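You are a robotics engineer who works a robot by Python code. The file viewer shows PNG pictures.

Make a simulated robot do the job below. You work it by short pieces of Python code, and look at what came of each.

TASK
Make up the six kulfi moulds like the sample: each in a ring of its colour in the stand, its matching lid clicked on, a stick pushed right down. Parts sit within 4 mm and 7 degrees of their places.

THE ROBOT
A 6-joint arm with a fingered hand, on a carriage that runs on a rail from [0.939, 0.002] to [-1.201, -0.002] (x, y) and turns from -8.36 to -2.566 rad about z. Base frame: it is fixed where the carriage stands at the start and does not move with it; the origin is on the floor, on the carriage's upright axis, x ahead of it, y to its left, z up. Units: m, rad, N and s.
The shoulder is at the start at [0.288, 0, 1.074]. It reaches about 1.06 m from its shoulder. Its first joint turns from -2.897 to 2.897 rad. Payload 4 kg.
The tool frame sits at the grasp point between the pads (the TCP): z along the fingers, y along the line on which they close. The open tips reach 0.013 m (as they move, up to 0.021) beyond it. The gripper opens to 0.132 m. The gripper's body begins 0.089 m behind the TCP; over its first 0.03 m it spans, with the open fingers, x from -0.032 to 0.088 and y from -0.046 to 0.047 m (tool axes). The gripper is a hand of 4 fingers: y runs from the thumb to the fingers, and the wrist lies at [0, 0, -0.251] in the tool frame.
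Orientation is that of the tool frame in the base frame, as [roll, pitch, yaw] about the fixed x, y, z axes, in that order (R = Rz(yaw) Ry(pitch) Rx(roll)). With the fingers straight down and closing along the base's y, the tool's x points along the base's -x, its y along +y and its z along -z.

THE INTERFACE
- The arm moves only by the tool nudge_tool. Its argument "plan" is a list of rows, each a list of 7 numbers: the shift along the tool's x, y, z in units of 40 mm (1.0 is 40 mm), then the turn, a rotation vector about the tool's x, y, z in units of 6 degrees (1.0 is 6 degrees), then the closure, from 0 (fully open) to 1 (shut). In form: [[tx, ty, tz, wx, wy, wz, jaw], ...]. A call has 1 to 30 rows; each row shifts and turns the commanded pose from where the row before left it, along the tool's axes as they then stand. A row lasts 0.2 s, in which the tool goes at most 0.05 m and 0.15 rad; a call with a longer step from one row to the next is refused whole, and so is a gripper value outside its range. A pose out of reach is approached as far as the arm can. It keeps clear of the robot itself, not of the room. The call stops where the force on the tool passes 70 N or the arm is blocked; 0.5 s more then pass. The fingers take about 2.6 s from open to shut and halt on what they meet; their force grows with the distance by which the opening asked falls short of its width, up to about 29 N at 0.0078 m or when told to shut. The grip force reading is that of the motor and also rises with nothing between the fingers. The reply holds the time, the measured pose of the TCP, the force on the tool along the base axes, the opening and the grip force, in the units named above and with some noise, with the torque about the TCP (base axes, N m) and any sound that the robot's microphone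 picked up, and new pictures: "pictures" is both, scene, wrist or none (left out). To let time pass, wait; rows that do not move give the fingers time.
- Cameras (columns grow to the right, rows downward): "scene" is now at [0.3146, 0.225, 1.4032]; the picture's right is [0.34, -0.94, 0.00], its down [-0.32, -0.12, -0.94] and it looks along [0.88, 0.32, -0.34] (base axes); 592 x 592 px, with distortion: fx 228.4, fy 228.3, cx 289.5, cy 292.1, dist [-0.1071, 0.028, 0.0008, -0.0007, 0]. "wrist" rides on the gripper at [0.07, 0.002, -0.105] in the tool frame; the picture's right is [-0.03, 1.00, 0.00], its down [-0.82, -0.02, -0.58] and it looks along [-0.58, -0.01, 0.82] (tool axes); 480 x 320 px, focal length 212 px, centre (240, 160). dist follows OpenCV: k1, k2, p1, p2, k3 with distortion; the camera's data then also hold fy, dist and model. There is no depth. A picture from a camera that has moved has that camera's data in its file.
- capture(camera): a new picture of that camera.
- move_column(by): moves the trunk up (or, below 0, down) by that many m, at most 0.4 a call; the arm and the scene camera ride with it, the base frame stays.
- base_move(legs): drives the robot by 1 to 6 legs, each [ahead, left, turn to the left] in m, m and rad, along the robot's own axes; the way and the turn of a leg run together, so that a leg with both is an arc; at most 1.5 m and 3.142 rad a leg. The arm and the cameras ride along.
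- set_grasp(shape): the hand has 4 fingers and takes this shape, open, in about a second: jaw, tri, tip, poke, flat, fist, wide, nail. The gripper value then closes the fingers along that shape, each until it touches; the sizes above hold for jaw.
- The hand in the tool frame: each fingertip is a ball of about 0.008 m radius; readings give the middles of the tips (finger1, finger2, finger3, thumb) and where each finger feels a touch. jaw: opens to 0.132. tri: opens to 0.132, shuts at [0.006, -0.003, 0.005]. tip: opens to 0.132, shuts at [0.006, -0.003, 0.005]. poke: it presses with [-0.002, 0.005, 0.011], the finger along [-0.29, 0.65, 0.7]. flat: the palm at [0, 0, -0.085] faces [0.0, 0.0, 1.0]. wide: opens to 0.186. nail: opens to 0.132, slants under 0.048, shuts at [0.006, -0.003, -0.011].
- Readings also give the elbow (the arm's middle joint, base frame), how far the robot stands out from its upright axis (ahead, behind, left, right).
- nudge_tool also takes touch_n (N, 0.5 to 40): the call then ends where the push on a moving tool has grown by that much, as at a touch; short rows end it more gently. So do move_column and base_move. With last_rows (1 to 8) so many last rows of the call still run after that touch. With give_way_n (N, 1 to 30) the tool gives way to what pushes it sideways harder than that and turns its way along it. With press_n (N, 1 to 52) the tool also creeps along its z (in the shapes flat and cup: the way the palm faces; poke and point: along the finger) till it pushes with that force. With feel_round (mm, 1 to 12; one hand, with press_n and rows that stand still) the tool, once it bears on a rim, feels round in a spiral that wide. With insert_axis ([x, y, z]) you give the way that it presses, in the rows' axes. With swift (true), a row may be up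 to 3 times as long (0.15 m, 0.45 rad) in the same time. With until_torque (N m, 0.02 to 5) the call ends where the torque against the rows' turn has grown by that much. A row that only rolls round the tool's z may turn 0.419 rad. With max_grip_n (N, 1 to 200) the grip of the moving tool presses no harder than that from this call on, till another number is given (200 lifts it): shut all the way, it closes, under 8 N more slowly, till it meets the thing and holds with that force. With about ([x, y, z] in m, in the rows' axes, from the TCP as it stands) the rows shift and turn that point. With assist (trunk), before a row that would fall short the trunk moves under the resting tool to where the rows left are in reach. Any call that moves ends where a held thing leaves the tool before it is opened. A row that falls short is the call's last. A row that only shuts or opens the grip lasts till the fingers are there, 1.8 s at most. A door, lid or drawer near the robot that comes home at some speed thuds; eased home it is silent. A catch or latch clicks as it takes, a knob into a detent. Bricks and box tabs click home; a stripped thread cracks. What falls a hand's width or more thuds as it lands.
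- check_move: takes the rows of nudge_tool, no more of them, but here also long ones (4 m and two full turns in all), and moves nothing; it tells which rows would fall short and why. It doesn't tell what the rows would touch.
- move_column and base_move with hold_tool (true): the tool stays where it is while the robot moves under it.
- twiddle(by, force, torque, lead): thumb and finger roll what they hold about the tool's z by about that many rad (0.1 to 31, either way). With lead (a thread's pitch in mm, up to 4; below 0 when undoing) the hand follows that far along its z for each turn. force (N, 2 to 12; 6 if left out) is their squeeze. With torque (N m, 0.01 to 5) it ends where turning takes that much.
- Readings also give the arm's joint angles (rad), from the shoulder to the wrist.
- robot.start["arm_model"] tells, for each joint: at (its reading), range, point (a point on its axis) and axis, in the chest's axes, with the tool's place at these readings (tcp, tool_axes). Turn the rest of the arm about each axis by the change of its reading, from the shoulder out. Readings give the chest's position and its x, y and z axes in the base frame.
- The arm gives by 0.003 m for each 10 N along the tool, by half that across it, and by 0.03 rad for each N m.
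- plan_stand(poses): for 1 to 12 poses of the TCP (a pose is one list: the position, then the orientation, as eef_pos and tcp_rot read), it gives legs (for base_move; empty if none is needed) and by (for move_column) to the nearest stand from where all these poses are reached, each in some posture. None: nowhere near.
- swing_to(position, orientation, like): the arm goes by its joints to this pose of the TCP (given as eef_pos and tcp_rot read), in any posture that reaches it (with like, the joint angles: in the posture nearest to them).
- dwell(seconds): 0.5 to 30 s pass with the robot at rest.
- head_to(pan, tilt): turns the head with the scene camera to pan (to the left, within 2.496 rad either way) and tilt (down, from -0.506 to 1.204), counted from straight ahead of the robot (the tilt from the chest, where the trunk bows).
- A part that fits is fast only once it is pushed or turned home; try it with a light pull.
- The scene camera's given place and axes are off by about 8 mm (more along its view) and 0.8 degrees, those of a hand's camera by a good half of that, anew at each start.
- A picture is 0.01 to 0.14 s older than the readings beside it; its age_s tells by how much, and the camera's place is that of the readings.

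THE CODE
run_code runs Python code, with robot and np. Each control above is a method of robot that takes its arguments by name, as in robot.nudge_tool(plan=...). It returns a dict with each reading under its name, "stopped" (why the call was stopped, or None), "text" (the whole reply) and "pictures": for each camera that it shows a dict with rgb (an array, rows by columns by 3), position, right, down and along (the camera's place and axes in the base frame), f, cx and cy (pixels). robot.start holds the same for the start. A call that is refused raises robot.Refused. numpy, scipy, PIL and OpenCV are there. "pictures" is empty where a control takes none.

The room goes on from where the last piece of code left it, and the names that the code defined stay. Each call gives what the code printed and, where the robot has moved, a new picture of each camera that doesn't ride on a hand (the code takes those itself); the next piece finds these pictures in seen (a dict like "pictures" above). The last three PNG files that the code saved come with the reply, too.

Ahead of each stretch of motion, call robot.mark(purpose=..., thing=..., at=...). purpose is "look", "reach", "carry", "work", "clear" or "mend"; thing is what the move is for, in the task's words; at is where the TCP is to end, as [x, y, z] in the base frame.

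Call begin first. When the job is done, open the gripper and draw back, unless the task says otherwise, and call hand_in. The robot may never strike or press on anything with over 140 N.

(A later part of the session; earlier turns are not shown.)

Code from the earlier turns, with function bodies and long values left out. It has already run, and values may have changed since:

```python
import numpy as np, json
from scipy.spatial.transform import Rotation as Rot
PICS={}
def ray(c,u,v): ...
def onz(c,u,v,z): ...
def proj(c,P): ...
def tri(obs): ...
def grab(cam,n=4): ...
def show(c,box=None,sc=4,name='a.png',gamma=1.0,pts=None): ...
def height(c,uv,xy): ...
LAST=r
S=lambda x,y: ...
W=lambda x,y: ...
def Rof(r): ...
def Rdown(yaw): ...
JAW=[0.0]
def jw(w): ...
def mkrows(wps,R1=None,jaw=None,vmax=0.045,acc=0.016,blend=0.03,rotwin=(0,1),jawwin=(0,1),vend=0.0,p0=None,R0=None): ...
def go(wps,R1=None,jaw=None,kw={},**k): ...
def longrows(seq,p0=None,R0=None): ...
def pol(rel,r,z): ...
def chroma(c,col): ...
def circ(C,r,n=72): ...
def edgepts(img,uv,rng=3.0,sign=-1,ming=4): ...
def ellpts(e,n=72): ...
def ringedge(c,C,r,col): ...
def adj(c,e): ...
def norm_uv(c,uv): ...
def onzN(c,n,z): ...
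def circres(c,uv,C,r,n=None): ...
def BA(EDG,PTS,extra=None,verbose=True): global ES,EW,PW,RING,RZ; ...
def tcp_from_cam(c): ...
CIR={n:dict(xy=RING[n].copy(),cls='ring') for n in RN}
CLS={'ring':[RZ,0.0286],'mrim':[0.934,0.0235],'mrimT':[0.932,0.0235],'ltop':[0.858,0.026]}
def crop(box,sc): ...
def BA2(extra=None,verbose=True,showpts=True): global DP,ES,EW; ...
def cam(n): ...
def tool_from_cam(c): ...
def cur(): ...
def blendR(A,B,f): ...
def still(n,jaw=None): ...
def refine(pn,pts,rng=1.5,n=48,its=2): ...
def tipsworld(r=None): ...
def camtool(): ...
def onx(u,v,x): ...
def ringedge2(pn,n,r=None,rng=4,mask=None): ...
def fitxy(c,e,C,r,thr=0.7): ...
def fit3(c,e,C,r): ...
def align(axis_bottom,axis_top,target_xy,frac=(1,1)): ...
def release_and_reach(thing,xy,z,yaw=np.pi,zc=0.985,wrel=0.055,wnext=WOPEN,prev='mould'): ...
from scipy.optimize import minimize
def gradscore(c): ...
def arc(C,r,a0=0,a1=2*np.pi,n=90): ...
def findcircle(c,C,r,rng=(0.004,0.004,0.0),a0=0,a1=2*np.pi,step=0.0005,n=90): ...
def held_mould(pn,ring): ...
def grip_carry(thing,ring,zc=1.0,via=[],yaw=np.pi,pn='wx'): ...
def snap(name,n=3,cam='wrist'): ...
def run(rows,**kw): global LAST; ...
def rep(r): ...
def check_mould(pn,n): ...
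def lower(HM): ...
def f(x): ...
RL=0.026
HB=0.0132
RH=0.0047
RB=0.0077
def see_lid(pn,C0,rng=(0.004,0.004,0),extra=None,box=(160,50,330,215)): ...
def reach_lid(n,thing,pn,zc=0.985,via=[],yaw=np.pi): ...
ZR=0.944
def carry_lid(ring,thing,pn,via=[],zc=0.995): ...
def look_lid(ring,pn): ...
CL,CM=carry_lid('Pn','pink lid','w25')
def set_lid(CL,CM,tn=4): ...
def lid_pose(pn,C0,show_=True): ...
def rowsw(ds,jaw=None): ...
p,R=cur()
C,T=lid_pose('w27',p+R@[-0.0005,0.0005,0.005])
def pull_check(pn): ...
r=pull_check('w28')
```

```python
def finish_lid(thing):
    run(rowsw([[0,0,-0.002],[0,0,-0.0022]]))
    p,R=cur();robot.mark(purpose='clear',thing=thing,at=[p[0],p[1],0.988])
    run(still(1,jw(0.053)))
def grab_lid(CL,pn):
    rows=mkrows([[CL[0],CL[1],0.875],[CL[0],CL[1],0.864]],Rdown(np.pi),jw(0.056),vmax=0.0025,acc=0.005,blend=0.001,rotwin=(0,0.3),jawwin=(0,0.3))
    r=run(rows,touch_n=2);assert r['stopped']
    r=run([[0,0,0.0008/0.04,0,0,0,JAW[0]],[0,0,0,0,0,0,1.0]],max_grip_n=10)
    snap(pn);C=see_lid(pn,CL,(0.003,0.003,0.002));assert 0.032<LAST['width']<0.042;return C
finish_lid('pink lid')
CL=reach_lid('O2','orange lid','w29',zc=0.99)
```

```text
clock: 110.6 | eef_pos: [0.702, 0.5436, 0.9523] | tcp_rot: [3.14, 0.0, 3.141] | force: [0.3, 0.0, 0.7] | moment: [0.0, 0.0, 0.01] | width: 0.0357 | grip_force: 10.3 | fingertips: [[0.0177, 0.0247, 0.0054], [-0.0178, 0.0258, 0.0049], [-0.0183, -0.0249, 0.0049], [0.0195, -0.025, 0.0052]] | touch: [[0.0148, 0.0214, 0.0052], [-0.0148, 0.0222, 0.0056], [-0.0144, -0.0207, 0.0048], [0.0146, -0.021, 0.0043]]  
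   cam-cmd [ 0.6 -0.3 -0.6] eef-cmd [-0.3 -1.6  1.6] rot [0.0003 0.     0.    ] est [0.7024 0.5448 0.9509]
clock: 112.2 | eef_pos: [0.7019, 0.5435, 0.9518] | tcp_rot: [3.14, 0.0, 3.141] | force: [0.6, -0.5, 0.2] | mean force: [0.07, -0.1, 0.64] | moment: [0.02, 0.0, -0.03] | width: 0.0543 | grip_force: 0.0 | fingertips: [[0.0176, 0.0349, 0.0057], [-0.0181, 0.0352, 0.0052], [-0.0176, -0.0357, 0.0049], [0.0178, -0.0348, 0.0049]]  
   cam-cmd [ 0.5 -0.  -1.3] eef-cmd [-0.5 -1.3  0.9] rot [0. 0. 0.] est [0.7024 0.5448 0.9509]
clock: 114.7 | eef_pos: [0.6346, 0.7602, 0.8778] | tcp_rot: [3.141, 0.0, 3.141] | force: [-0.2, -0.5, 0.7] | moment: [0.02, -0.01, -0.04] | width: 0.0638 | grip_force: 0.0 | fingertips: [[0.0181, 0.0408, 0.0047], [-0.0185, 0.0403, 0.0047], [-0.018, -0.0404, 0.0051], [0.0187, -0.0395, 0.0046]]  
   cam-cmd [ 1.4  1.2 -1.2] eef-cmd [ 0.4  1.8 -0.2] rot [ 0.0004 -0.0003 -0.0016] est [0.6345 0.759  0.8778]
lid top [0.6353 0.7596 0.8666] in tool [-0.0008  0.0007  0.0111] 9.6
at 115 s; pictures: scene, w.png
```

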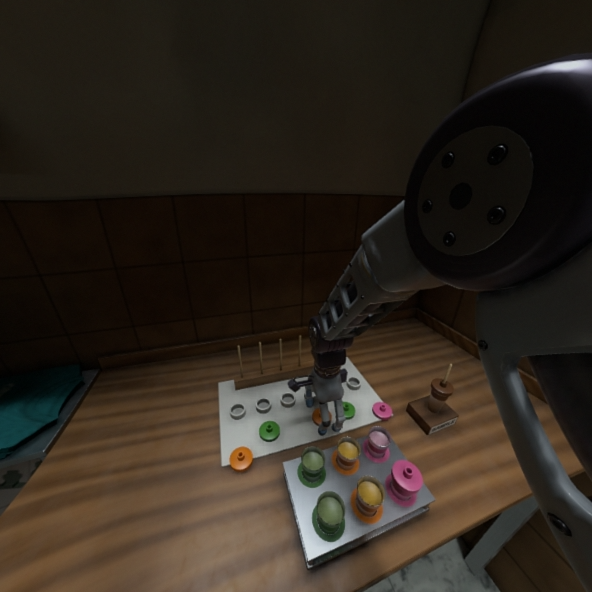

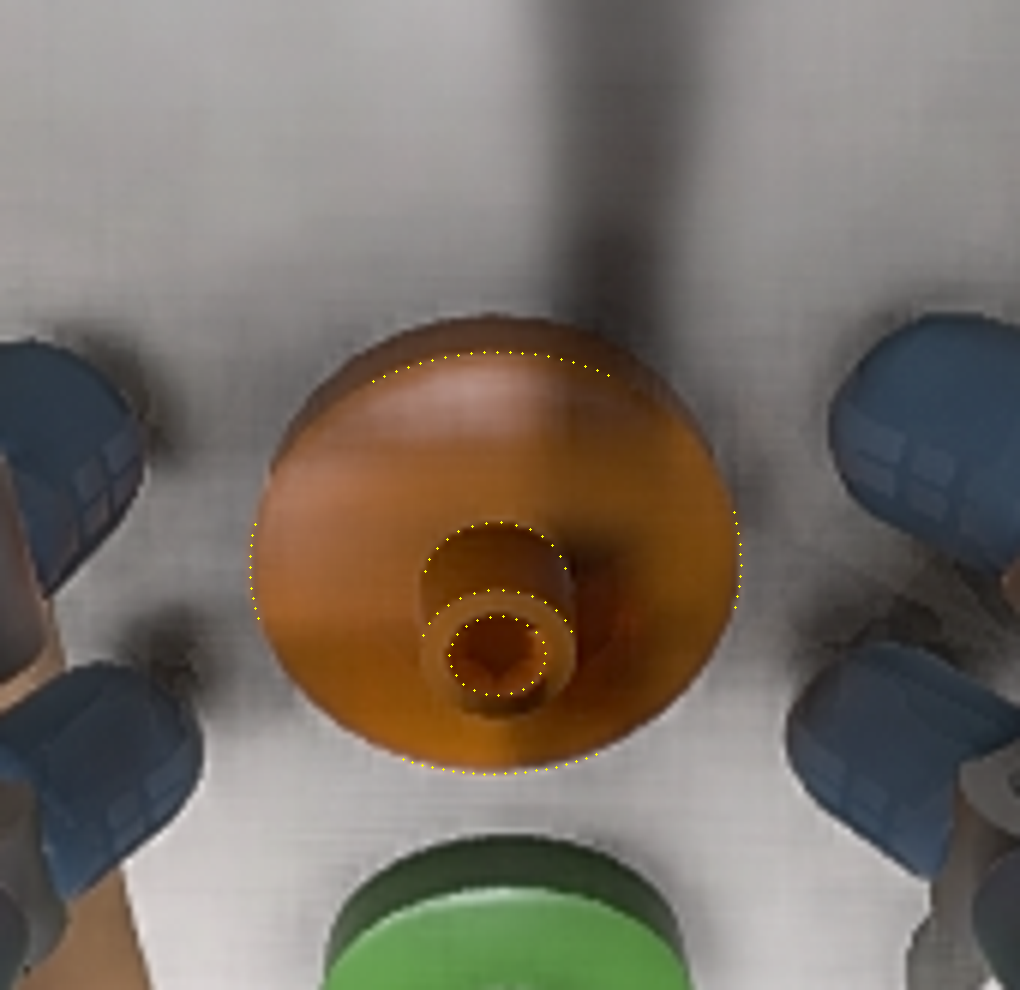

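```python
def look_lid(ring,pn):
    snap(pn);c=cam(pn);p,R=cur();ang=np.arctan2(R[1,0],R[0,0])
    Cm,s_=findcircle(c,[*CIR[ring]['xy'],ZR],0.0227,(0.003,0.003,0),ang-1.0,ang+1.0,n=40)
    Rg,s3=findcircle(c,[*CIR[ring]['xy'],CLS['ring'][0]],CLS['ring'][1],(0.003,0.003,0),ang-1.3,ang+1.3)
    print('mould rim',Cm,'ring',Rg,'rim-ring',np.round((Cm[:2]-Rg[:2])*1e3,1),round(s_,1),round(s3,1))
    C=see_lid(pn,p+R@[-0.0005,0.0008,0.006],(0.003,0.003,0.002),[proj(c,arc(Cm,0.0227,ang-1.0,ang+1.0,20)),proj(c,arc(Rg,CLS['ring'][1],ang-1.3,ang+1.3,20))])
    C2,T=lid_pose(pn,C,False)
    return (C+C2)/2,0.6*(Cm+[0.001,0.0002,0])+0.4*(Rg+[0,0.0002,0])
CL=grab_lid(CL,'w30')
CL,CM=carry_lid('On','orange lid','w31')
```

```text
clock: 116.1 | eef_pos: [0.6345, 0.7588, 0.8718] | tcp_rot: [3.14, 0.0, 3.141] | force: [1.1, 0.1, 0.4] | moment: [-0.01, 0.0, -0.01] | width: 0.0564 | grip_force: 0.1 | fingertips: [[0.0179, 0.0359, 0.0047], [-0.018, 0.0366, 0.005], [-0.0183, -0.0369, 0.0055], [0.0186, -0.0356, 0.0055]] | STOPPED: stopped in row 4: the force on the tool changed by as much as was asked
   cam-cmd [-0.1 -0.8  0.1] eef-cmd [-0.8 -0.8 -0.1] rot [ 0.002  -0.0008 -0.0017] est [0.6351 0.7594 0.8719]
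clock: 117.5 | eef_pos: [0.6346, 0.7588, 0.8719] | tcp_rot: [3.14, 0.002, 3.139] | force: [0.0, 0.5, 2.7] | moment: [0.01, 0.0, -0.03] | width: 0.0373 | grip_force: 10.2 | fingertips: [[0.0183, 0.0271, 0.0046], [-0.0182, 0.027, 0.0055], [-0.0181, -0.0279, 0.0047], [0.0191, -0.0265, 0.0054]] | touch: [[0.0157, 0.0242, 0.009], [-0.0141, 0.0218, 0.0049], [-0.0144, -0.0245, 0.0093], [0.0139, -0.0216, 0.0051]]  
   cam-cmd [ 0.1 -0.5  1. ] eef-cmd [-0.5 -0.6  0.8] rot [ 0.0015 -0.0016 -0.0024] est [0.635  0.7592 0.8714]
lid top [0.636  0.7595 0.8651] in tool [-0.0009  0.0003  0.0063] 9.2
clock: 120.1 | eef_pos: [0.629, 0.5452, 0.9957] | tcp_rot: [-3.14, 0.001, 3.141] | force: [0.4, 0.3, -0.9] | moment: [0.0, -0.01, 0.04] | width: 0.0361 | grip_force: 10.0 | fingertips: [[0.0177, 0.0257, 0.0056], [-0.0178, 0.0261, 0.0054], [-0.0171, -0.0253, 0.0056], [0.0193, -0.0253, 0.0058]] | touch: [[0.0146, 0.022, 0.0046], [-0.015, 0.0226, 0.0054], [-0.015, -0.0227, 0.0053], [0.0153, -0.0208, 0.0057]]  
   cam-cmd [1.5 0.9 0.3] eef-cmd [1.4 0.9 0.7] rot [-0.0012 -0.0001 -0.0021] est [0.6281 0.5446 0.9952]
mould rim [0.6267 0.5456 0.944 ] ring [0.6276 0.5448 0.8956] rim-ring [-0.9  0.8] 9.8 11.5
lid top [0.6293 0.5448 0.9888] in tool [-0.0012  0.0002  0.0064] 10.4
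lid [0.6284 0.5449 0.9905] tilt x,y deg [-0.2442  0.9693] 7.32
at 120 s; pictures: scene, w.png
```

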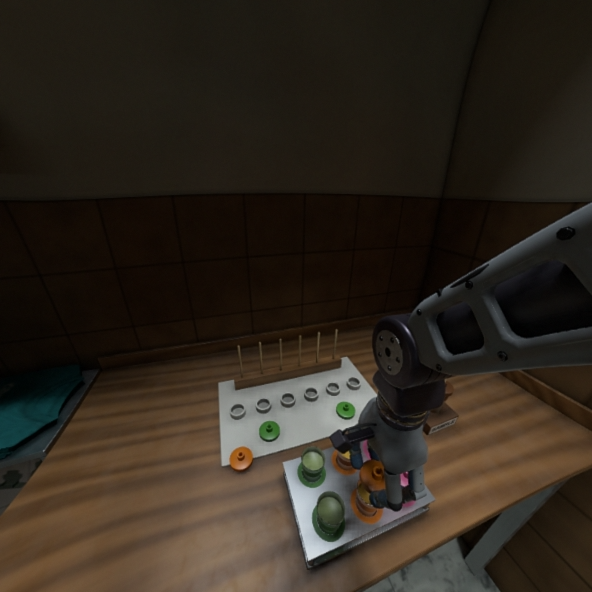

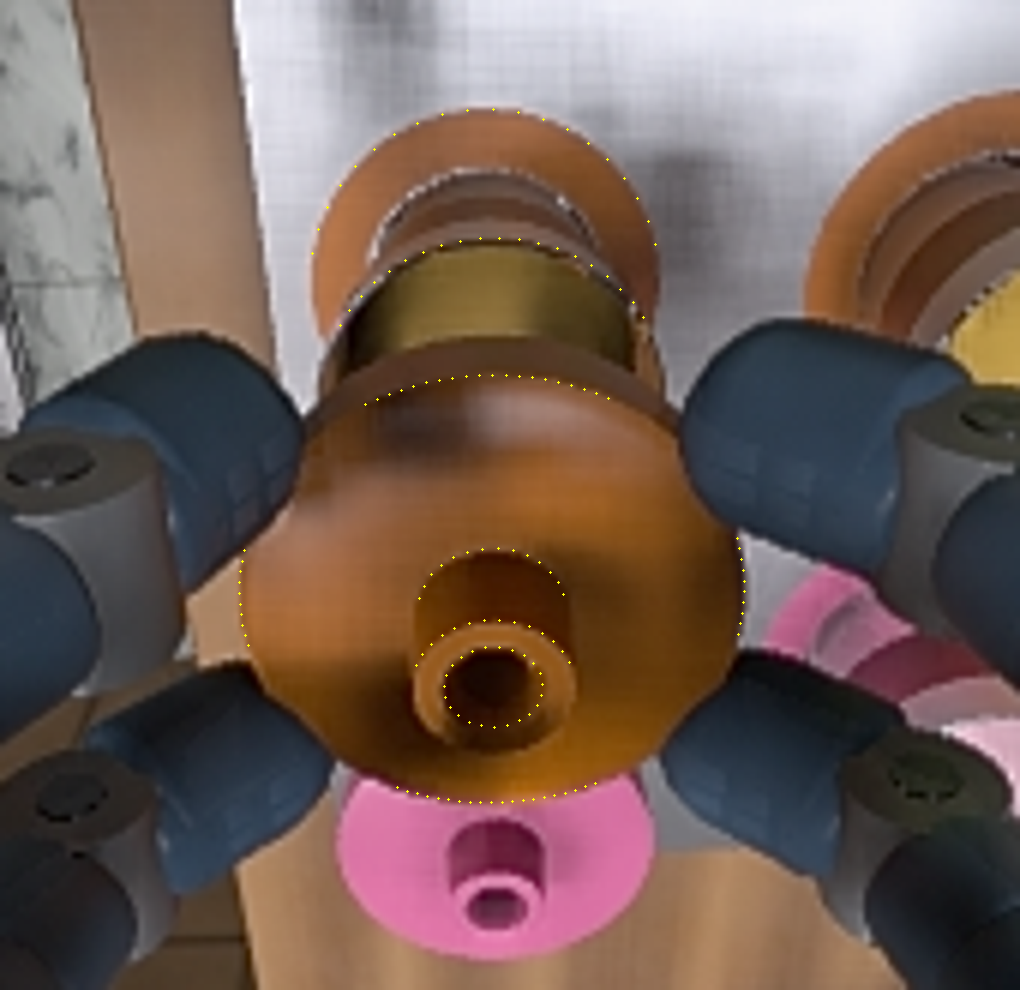

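```python
def set_lid(CL,CM,tn=5):
    p,R=cur();xy=p[:2]+CM[:2]-CL[:2]+[0.0001,0]
    rows=mkrows([[*xy,0.972],[*xy,0.963]],Rdown(np.pi),vmax=0.006,acc=0.006,blend=0.003,rotwin=(0,0.5))
    rows+=[[0,0,0.002/0.04,0,0,0,JAW[0]]]*9
    r=run(rows,touch_n=tn);z=CL[2]-p[2]+cur()[0][2];print('lid top z',z);return 'snap' in r['text']
ok=set_lid(CL,CM);print(ok)
snap('w32');p,R=cur();C,T=lid_pose('w32',p+R@[-0.0005,0.0005,0.005])
print('ring',findcircle(cam('w32'),[*CIR['On']['xy'],CLS['ring'][0]],CLS['ring'][1],(0.003,0.003,0),np.pi-1.2,np.pi+1.2))
```

```text
clock: 123.9 | eef_pos: [0.6274, 0.5452, 0.9515] | tcp_rot: [-3.139, 0.001, 3.141] | force: [-0.9, -0.6, 2.7] | moment: [0.04, 0.0, 0.0] | width: 0.0368 | grip_force: 10.1 | fingertips: [[0.0182, 0.0256, 0.0047], [-0.0178, 0.0261, 0.0054], [-0.0171, -0.0253, 0.0056], [0.0186, -0.0242, 0.0038]] | touch: [[0.0157, 0.0219, 0.0053], [-0.0159, 0.022, 0.0049], [-0.0148, -0.0211, 0.0044], [0.0154, -0.0207, 0.0038]] | heard: snap | STOPPED: stopped in row 16: the force on the tool changed by as much as was asked
   cam-cmd [-0.2  0.9 -0.3] eef-cmd [0.3 0.  0.3] rot [-0.0021 -0.0006 -0.0006] est [0.6271 0.5454 0.9512]
lid top z 0.9456612334859221
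True
lid [0.6277 0.5456 0.9459] tilt x,y deg [-0.2397  1.3302] 6.73
ring (array([0.6282, 0.5456, 0.8956]), np.float64(10.960733743185438))
at 124 s; pictures: scene, w.png
```

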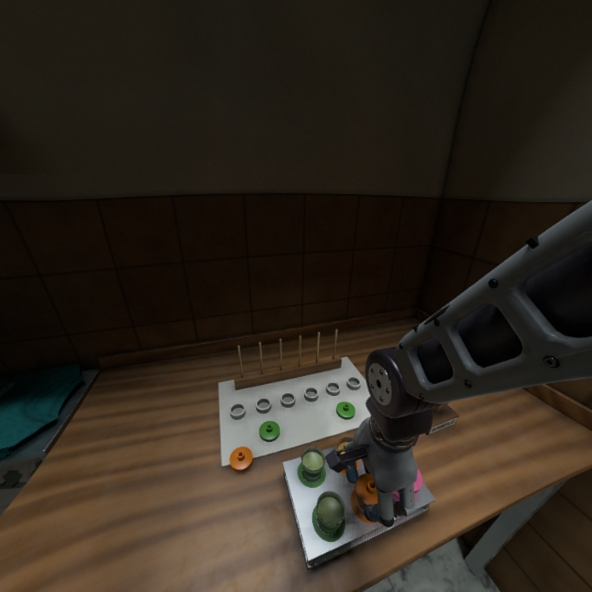

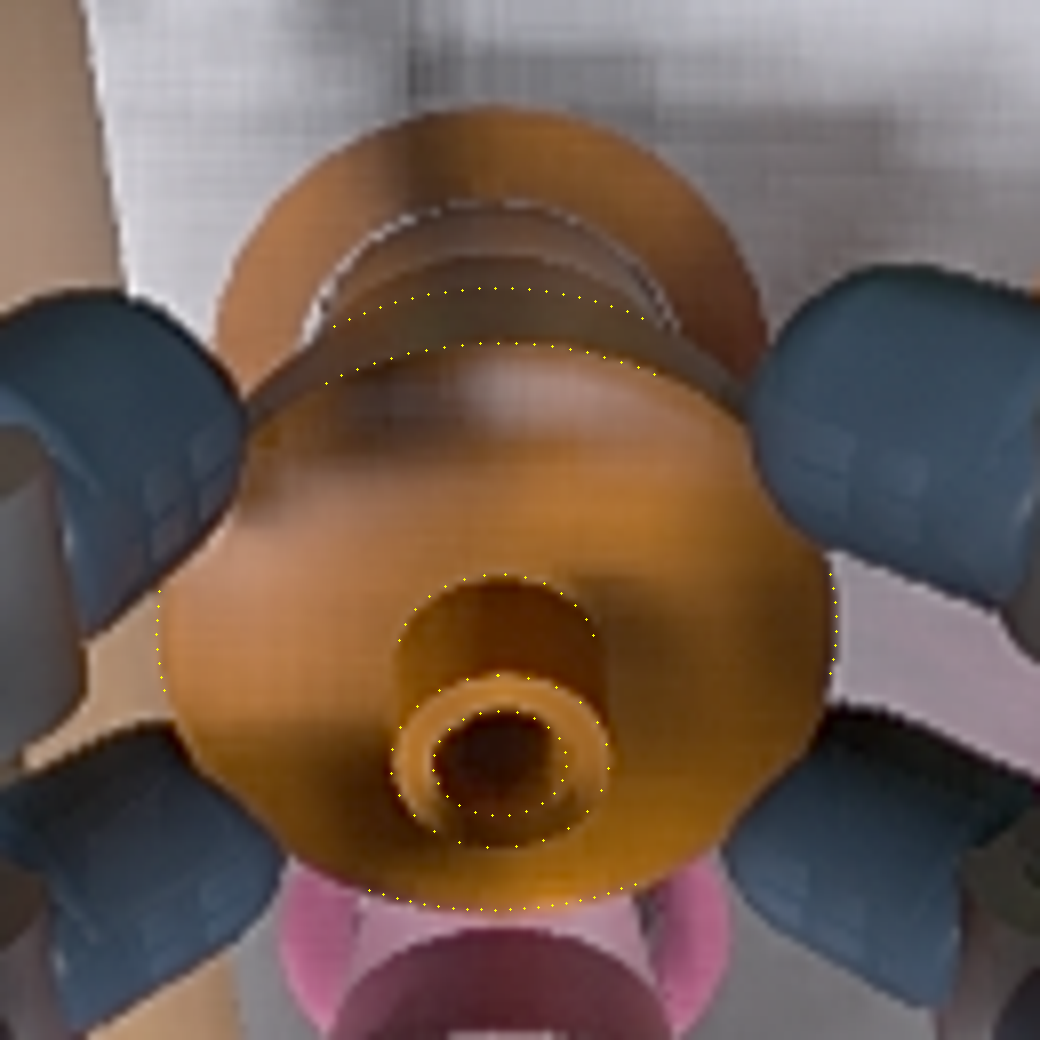

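```python
r=pull_check('w33');assert r['mean force'][2]<-0.35
finish_lid('orange lid')
CL=reach_lid('G1','green lid','w34',zc=0.99)
```

```text
clock: 125.1 | eef_pos: [0.6267, 0.5459, 0.9541] | tcp_rot: [-3.139, 0.001, 3.141] | force: [0.1, 0.2, -2.0] | mean force: [0.0, -0.22, -0.78] | moment: [0.01, 0.04, -0.02] | width: 0.0367 | grip_force: 10.2 | fingertips: [[0.0182, 0.0256, 0.0047], [-0.0178, 0.0261, 0.0054], [-0.0171, -0.0253, 0.0056], [0.0186, -0.0242, 0.0038]] | touch: [[0.0146, 0.022, 0.0051], [-0.0148, 0.022, 0.0047], [-0.0145, -0.0214, 0.0045], [0.0152, -0.0215, 0.0047]]  
   cam-cmd [ 0.1 -1.  -0.6] eef-cmd [-0.4  0.5 -1.1] rot [-0.0028 -0.0005 -0.0013] est [0.627  0.5453 0.9549]
clock: 125.8 | eef_pos: [0.6281, 0.545, 0.951] | tcp_rot: [-3.139, 0.001, 3.141] | force: [-1.2, -1.0, 2.9] | moment: [-0.03, 0.03, -0.01] | width: 0.0365 | grip_force: 10.5 | fingertips: [[0.0182, 0.0256, 0.0047], [-0.0178, 0.0261, 0.0054], [-0.0171, -0.0253, 0.0056], [0.0186, -0.0242, 0.0038]] | touch: [[0.0153, 0.0223, 0.0065], [-0.0152, 0.0232, 0.0049], [-0.0149, -0.0211, 0.0051], [0.0146, -0.0207, 0.0039]]  
   cam-cmd [ 1.  -1.2  1.7] eef-cmd [ 1.1 -0.3  0.3] rot [-0.0011 -0.0002 -0.0006] est [0.6274 0.545  0.9511]
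clock: 127.2 | eef_pos: [0.6276, 0.5454, 0.9507] | tcp_rot: [-3.136, 0.001, 3.14] | force: [-0.3, 0.8, -0.5] | mean force: [-0.06, -0.32, 1.26] | moment: [-0.02, 0.01, 0.0] | width: 0.0551 | grip_force: 0.1 | fingertips: [[0.0183, 0.035, 0.0047], [-0.0181, 0.0352, 0.0058], [-0.0171, -0.035, 0.0045], [0.0192, -0.0354, 0.005]]  
   cam-cmd [-0.4 -0.7 -1.5] eef-cmd [ 0.2  0.4 -0.4] rot [-0.0018  0.0003 -0.0005] est [0.6274 0.545  0.951 ]
clock: 130.1 | eef_pos: [0.4938, 0.7587, 0.8778] | tcp_rot: [-3.142, -0.003, -3.136] | force: [-0.4, 0.0, -0.3] | moment: [-0.02, -0.03, 0.01] | width: 0.0638 | grip_force: 0.1 | fingertips: [[0.0181, 0.0401, 0.005], [-0.0185, 0.04, 0.0046], [-0.0182, -0.0399, 0.0048], [0.0193, -0.0396, 0.0059]]  
   cam-cmd [-1.   0.2 -0.8] eef-cmd [-1.  -0.1 -0.2] rot [0.0017 0.0027 0.0055] est [0.4944 0.7588 0.8778]
lid top [0.4975 0.7593 0.8655] in tool [-0.003   0.0005  0.0123] 9.4
at 130 s; pictures: scene, b.png, w.png
```

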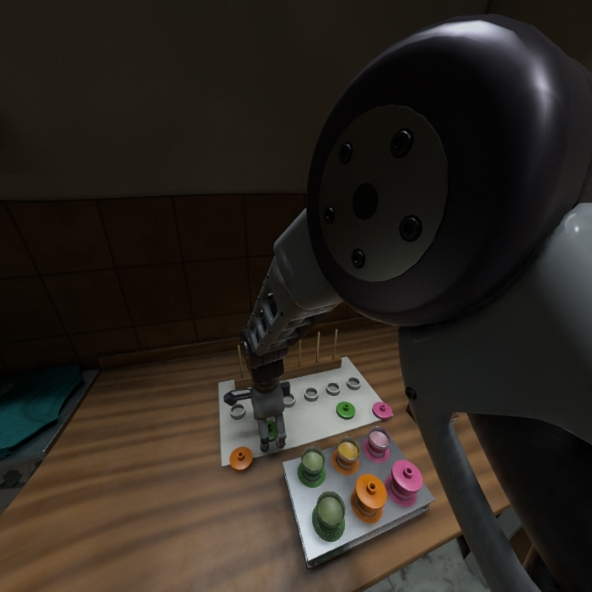

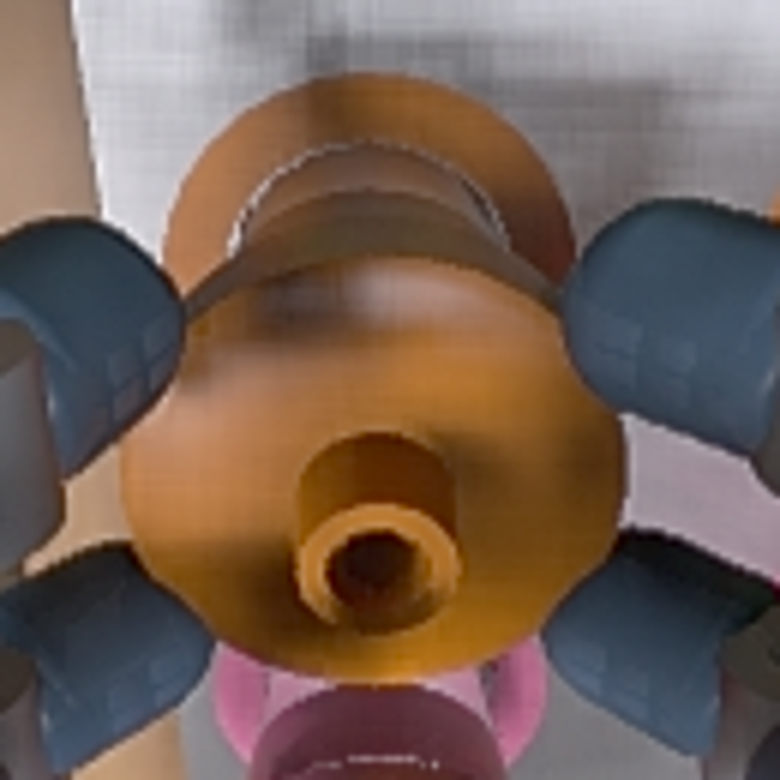

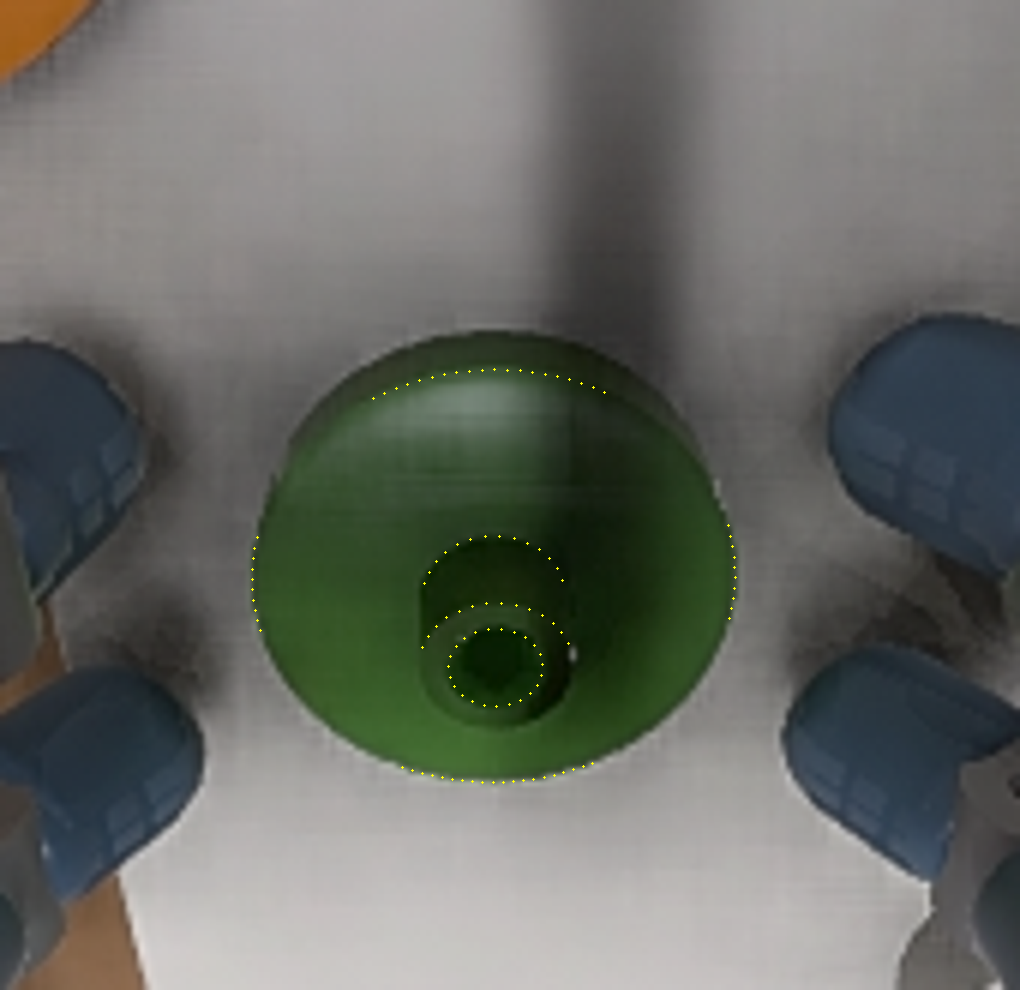

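```python
def grab_lid(CL,pn,yaw=np.pi):
    xy=(CL+Rdown(yaw)@[0.0007,-0.0003,0])[:2]
    rows=mkrows([[*xy,CL[2]+0.0095],[*xy,CL[2]-0.002]],Rdown(yaw),jw(0.056),vmax=0.0025,acc=0.005,blend=0.001,rotwin=(0,0.3),jawwin=(0,0.3))
    r=run(rows,touch_n=2);assert r['stopped']
    r=run([[0,0,0.0008/0.04,0,0,0,JAW[0]],[0,0,0,0,0,0,1.0]],max_grip_n=10)
    snap(pn);C=see_lid(pn,CL,(0.003,0.003,0.002));assert 0.032<LAST['width']<0.042;return C
CL=grab_lid(CL,'w35')
CL,CM=carry_lid('Gn','green lid','w36')
```

```text
clock: 131.6 | eef_pos: [0.4958, 0.7602, 0.8721] | tcp_rot: [3.14, -0.003, -3.136] | force: [-0.3, -0.3, 0.7] | moment: [0.0, 0.0, -0.01] | width: 0.0565 | grip_force: 0.1 | fingertips: [[0.018, 0.0371, 0.0049], [-0.0185, 0.0368, 0.0054], [-0.0185, -0.0363, 0.0056], [0.0188, -0.0365, 0.0046]] | touch: [-, [-0.0192, 0.0367, 0.0146], -, -] | STOPPED: stopped in row 5: the force on the tool changed by as much as was asked
   cam-cmd [-0.6 -0.1  0. ] eef-cmd [-1.   1.2 -0. ] rot [0.0019 0.0016 0.005 ] est [0.4965 0.7592 0.8721]
clock: 133.0 | eef_pos: [0.4958, 0.7605, 0.8722] | tcp_rot: [3.138, -0.002, -3.136] | force: [-0.1, 0.9, 3.5] | moment: [0.09, 0.02, -0.01] | width: 0.037 | grip_force: 10.3 | fingertips: [[0.0189, 0.0272, 0.0045], [-0.0184, 0.028, 0.0048], [-0.0185, -0.0271, 0.0056], [0.019, -0.0255, 0.005]] | touch: [[0.0146, 0.0244, 0.0094], [-0.0146, 0.0253, 0.0079], [-0.0138, -0.0218, 0.0052], [0.0138, -0.0214, 0.0054]]  
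   cam-cmd [-0.3  0.   0.9] eef-cmd [-0.7  1.3  0.9] rot [0.0031 0.0007 0.0033] est [0.4963 0.7594 0.8717]
lid top [0.4974 0.7601 0.865 ] in tool [-0.0011  0.0006  0.0067] 7.9
clock: 135.5 | eef_pos: [0.5512, 0.5438, 0.9954] | tcp_rot: [-3.138, 0.001, 3.137] | force: [0.0, -0.6, -0.3] | moment: [0.09, -0.04, 0.0] | width: 0.0356 | grip_force: 9.8 | fingertips: [[0.0181, 0.0266, 0.0054], [-0.018, 0.0261, 0.0048], [-0.0179, -0.0254, 0.0052], [0.0197, -0.0241, 0.0051]] | touch: [[0.0148, 0.0218, 0.0049], [-0.0154, 0.0221, 0.0052], [-0.0152, -0.0211, 0.005], [0.0163, -0.0195, 0.0054]]  
   cam-cmd [-1.2 -1.   0.9] eef-cmd [-1.4 -0.6  0.4] rot [-0.0026 -0.0012 -0.0039] est [0.5521 0.5442 0.9952]
mould rim [0.5536 0.5453 0.944 ] ring [0.5538 0.5454 0.8956] rim-ring [-0.2 -0.1] 10.6 11.7
lid top [0.5529 0.5452 0.9899] in tool [-0.0007  0.001   0.0054] 9.1
lid [0.5523 0.5451 0.9904] tilt x,y deg [-0.9209  1.0083] 6.92
at 136 s; pictures: scene, w.png
```

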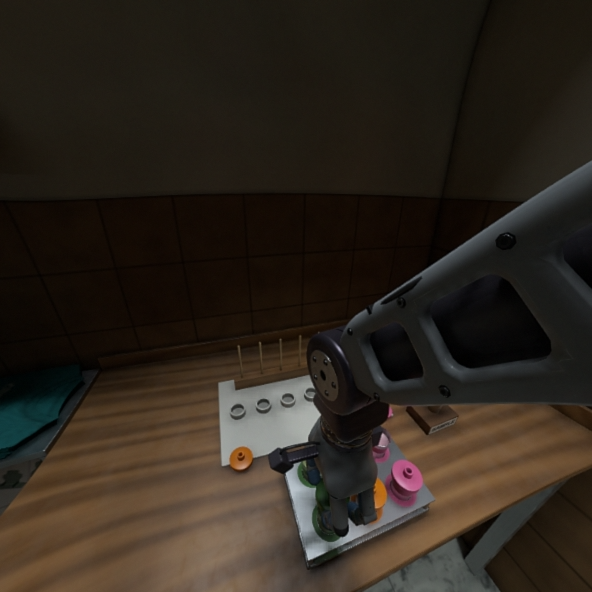

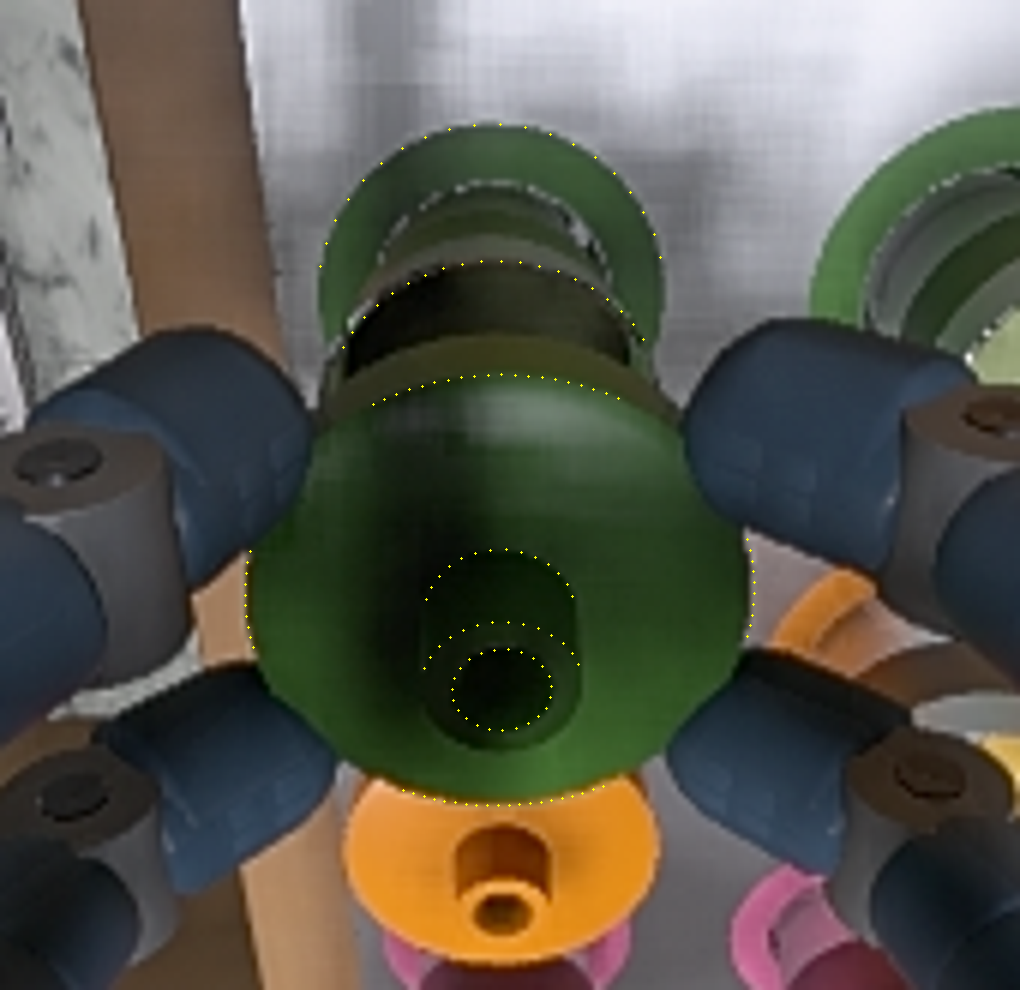

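```python
CM[0]=0.5539
ok=set_lid(CL,CM);print(ok)
snap('w37');p,R=cur();C,T=lid_pose('w37',p+R@[-0.0005,0.0005,0.005])
print('ring',findcircle(cam('w37'),[*CIR['Gn']['xy'],CLS['ring'][0]],CLS['ring'][1],(0.003,0.003,0),np.pi-1.2,np.pi+1.2))
assert ok
r=pull_check('w38');assert r['mean force'][2]<-0.35
finish_lid('green lid')
CL=reach_lid('P2','second pink lid','w39',zc=0.992)
```

```text
clock: 139.2 | eef_pos: [0.5517, 0.5441, 0.9519] | tcp_rot: [-3.136, 0.001, 3.137] | force: [0.9, 0.4, 3.0] | moment: [0.0, 0.01, -0.02] | width: 0.0357 | grip_force: 9.9 | fingertips: [[0.0185, 0.0249, 0.0049], [-0.018, 0.0261, 0.0048], [-0.0179, -0.0254, 0.0052], [0.0197, -0.0241, 0.0051]] | touch: [[0.0152, 0.022, 0.0049], [-0.0153, 0.0221, 0.0054], [-0.0149, -0.0212, 0.005], [0.0143, -0.0201, 0.0052]] | heard: snap | STOPPED: stopped in row 15: the force on the tool changed by as much as was asked
   cam-cmd [-0.3 -0.2 -0.3] eef-cmd [-1.8 -0.5  0.3] rot [-0.0054 -0.0018 -0.0037] est [0.5532 0.5444 0.9516]
lid top z 0.9464509389242092
True
lid [0.5535 0.545  0.9471] tilt x,y deg [0.2834 0.7757] 6.39
ring (array([0.5536, 0.5456, 0.8956]), np.float64(11.663641477547653))
clock: 140.9 | eef_pos: [0.5523, 0.5438, 0.9543] | tcp_rot: [-3.136, 0.001, 3.137] | force: [-0.3, -0.8, -0.2] | mean force: [0.11, -0.28, -0.72] | moment: [-0.01, 0.01, 0.03] | width: 0.0357 | grip_force: 10.2 | fingertips: [[0.0176, 0.0261, 0.0056], [-0.018, 0.0261, 0.0048], [-0.0179, -0.0254, 0.0052], [0.0197, -0.0241, 0.0051]] | touch: [[0.0141, 0.0215, 0.0054], [-0.0154, 0.0229, 0.0051], [-0.0146, -0.02, 0.0052], [0.0148, -0.0205, 0.0052]]  
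   cam-cmd [-0.4 -0.8 -1.3] eef-cmd [-0.9 -0.6 -1.3] rot [-0.0031 -0.0007 -0.0035] est [0.5529 0.5442 0.9551]
clock: 141.8 | eef_pos: [0.5525, 0.5441, 0.9517] | tcp_rot: [-3.136, 0.001, 3.137] | force: [0.6, -0.2, 1.8] | moment: [-0.06, -0.03, 0.01] | width: 0.0356 | grip_force: 10.3 | fingertips: [[0.0176, 0.0261, 0.0056], [-0.0177, 0.0268, 0.0044], [-0.0179, -0.0254, 0.0052], [0.018, -0.0238, 0.0051]] | touch: [[0.0156, 0.0219, 0.0043], [-0.0155, 0.0231, 0.0048], [-0.0153, -0.021, 0.0056], [0.0151, -0.0205, 0.0044]]  
   cam-cmd [ 0.7 -0.9  0.7] eef-cmd [-0.4 -0.1  0.8] rot [-0.0022 -0.0009 -0.0008] est [0.553  0.544  0.9512]
clock: 143.2 | eef_pos: [0.5525, 0.5441, 0.9512] | tcp_rot: [-3.136, 0.001, 3.137] | force: [0.4, -0.7, -0.6] | mean force: [0.29, 0.17, 0.89] | moment: [0.03, -0.02, -0.01] | width: 0.0549 | grip_force: 0.1 | fingertips: [[0.0179, 0.0347, 0.0052], [-0.0178, 0.0361, 0.0053], [-0.0184, -0.0353, 0.005], [0.0192, -0.0359, 0.0042]]  
   cam-cmd [ 0.6 -0.8 -0.1] eef-cmd [-0.5  0.1  0. ] rot [-0.0015 -0.0006 -0.0005] est [0.553  0.544  0.9512]
clock: 146.2 | eef_pos: [0.7988, 0.7251, 0.8764] | tcp_rot: [3.14, 0.0, 3.138] | force: [0.1, 0.4, -0.8] | moment: [-0.01, -0.02, -0.02] | width: 0.063 | grip_force: 0.0 | fingertips: [[0.0175, 0.0388, 0.0046], [-0.0176, 0.0389, 0.005], [-0.0181, -0.039, 0.0055], [0.0178, -0.0389, 0.0049]]  
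   cam-cmd [-0.   1.1 -1.2] eef-cmd [-0.1 -0.5 -1.6] rot [ 0.002   0.0008 -0.0034] est [0.7988 0.7257 0.8775]
lid top [0.8004 0.7264 0.8673] in tool [-0.0015  0.0008  0.0103] 8.8
at 146 s; pictures: scene, b.png, w.png
```

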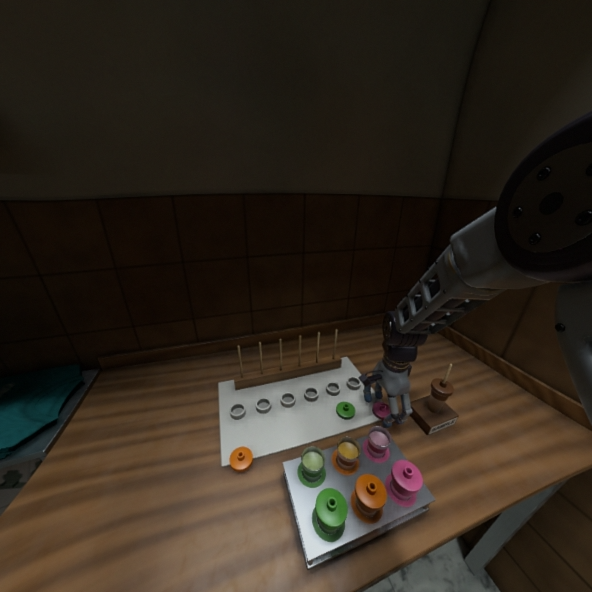

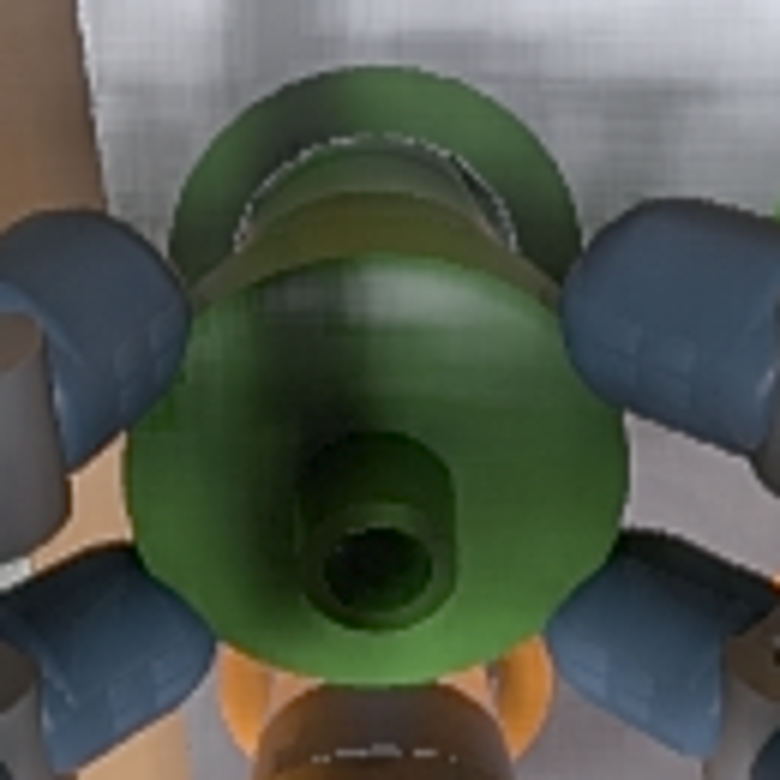

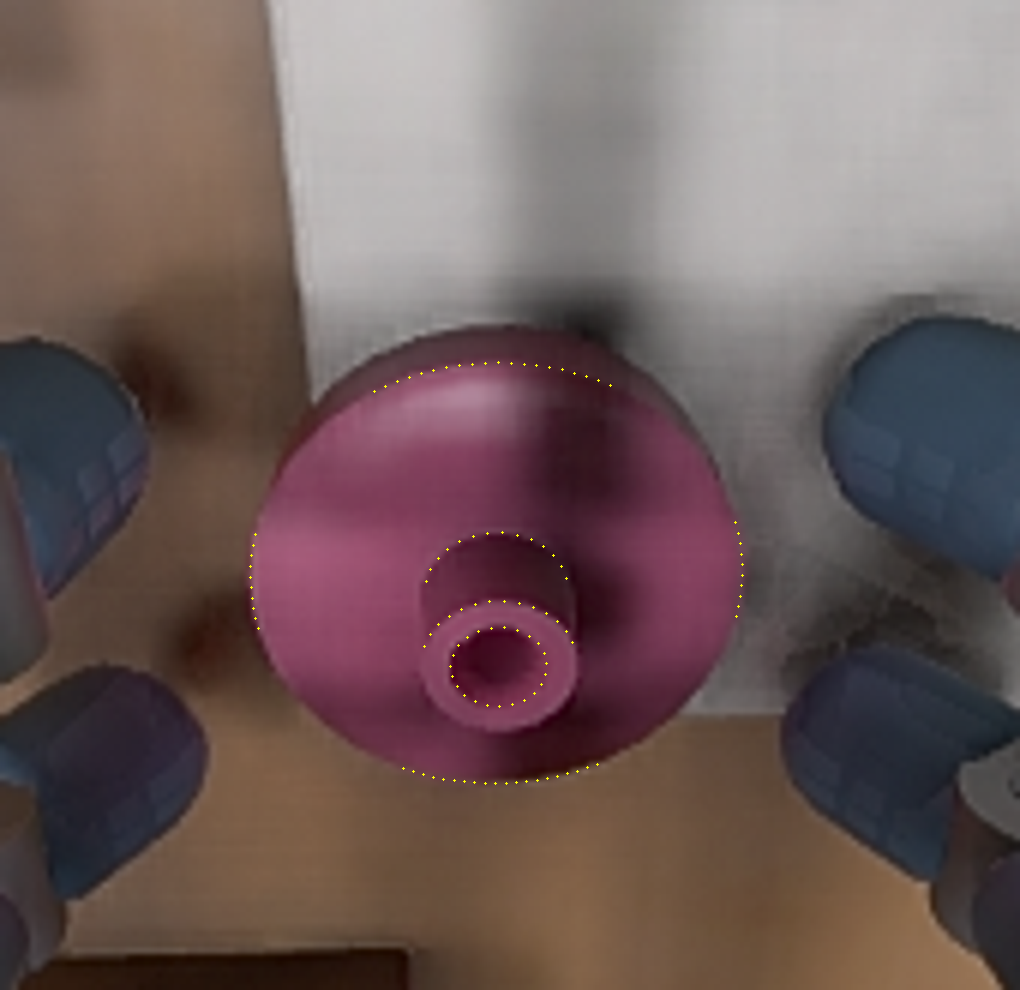

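```python
def look_lid(ring,pn):
    snap(pn);c=cam(pn);p,R=cur();ang=np.arctan2(R[1,0],R[0,0])
    Cm,s_=findcircle(c,[*CIR[ring]['xy'],ZR],0.0227,(0.003,0.003,0),ang-1.0,ang+1.0,n=40)
    Rg,s3=findcircle(c,[*CIR[ring]['xy'],CLS['ring'][0]],CLS['ring'][1],(0.003,0.003,0),ang-1.3,ang+1.3)
    print('mould rim',Cm,'ring',Rg,'rim-ring',np.round((Cm[:2]-Rg[:2])*1e3,1),round(s_,1),round(s3,1))
    C=see_lid(pn,p+R@[-0.0005,0.0008,0.006],(0.003,0.003,0.002),[proj(c,arc(Cm,0.0227,ang-1.0,ang+1.0,20)),proj(c,arc(Rg,CLS['ring'][1],ang-1.3,ang+1.3,20))])
    C2,T=lid_pose(pn,C,False)
    return (C+C2)/2,0.5*(Cm+[0.0007,0.0001,0])+0.5*(Rg+[0,0.0001,0])
CL=grab_lid(CL,'w40')
CL,CM=carry_lid('Pf','second pink lid','w41')
```

```text
clock: 147.7 | eef_pos: [0.7985, 0.7266, 0.8727] | tcp_rot: [3.137, 0.0, -3.135] | force: [-0.8, -0.6, 1.6] | moment: [0.06, -0.02, 0.02] | width: 0.0556 | grip_force: 0.1 | fingertips: [[0.0177, 0.0356, 0.0055], [-0.0178, 0.0356, 0.005], [-0.0189, -0.0354, 0.0049], [0.0192, -0.0361, 0.0053]] | touch: [[0.0181, 0.0361, 0.0151], [-0.0183, 0.0359, 0.0151], -, -] | STOPPED: stopped in row 5: the force on the tool changed by as much as was asked
   cam-cmd [ 0.2  0.9 -0.1] eef-cmd [-1.2  0.5  0.1] rot [0.0045 0.0002 0.0071] est [0.7995 0.7264 0.8726]
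clock: 149.2 | eef_pos: [0.7985, 0.727, 0.8728] | tcp_rot: [3.135, 0.0, -3.135] | force: [-0.5, 0.1, 1.6] | moment: [0.04, 0.0, 0.0] | width: 0.036 | grip_force: 9.5 | fingertips: [[0.019, 0.0257, 0.0068], [-0.0176, 0.0285, 0.0058], [-0.0175, -0.026, 0.0051], [0.0186, -0.0273, 0.0057]] | touch: [[0.0165, 0.0243, 0.0107], [-0.0162, 0.0254, 0.0086], [-0.0148, -0.0213, 0.0046], [0.0138, -0.021, 0.006]]  
   cam-cmd [0.3 0.9 0.8] eef-cmd [-1.   0.6  1. ] rot [0.0049 0.0001 0.0046] est [0.7994 0.7266 0.8721]
lid top [0.8004 0.7276 0.8655] in tool [-0.0011  0.001   0.0066] 9.1
clock: 151.4 | eef_pos: [0.7026, 0.6258, 0.9935] | tcp_rot: [-3.14, 0.0, 3.139] | force: [-0.8, -0.6, -0.2] | moment: [-0.03, 0.0, -0.01] | width: 0.034 | grip_force: 9.7 | fingertips: [[0.0178, 0.0248, 0.0053], [-0.0181, 0.027, 0.0051], [-0.0179, -0.0226, 0.0052], [0.0188, -0.0234, 0.0044]] | touch: [[0.0159, 0.0209, 0.0053], [-0.0146, 0.0232, 0.0048], [-0.0161, -0.0196, 0.0046], [0.0149, -0.0197, 0.0051]]  
   cam-cmd [-0.   1.3 -2.1] eef-cmd [-0.3  1.5 -1.5] rot [-0.0005 -0.0002 -0.0036] est [0.7029 0.6248 0.9944]
mould rim [0.702  0.6251 0.944 ] ring [0.7031 0.6246 0.8956] rim-ring [-1.1  0.5] 9.2 9.3
lid top [0.7039 0.6258 0.9887] in tool [-0.001   0.001   0.0057] 9.4
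lid [0.7038 0.6257 0.9887] tilt x,y deg [-0.0664  0.483 ] 7.0
at 151 s; pictures: scene, w.png
```

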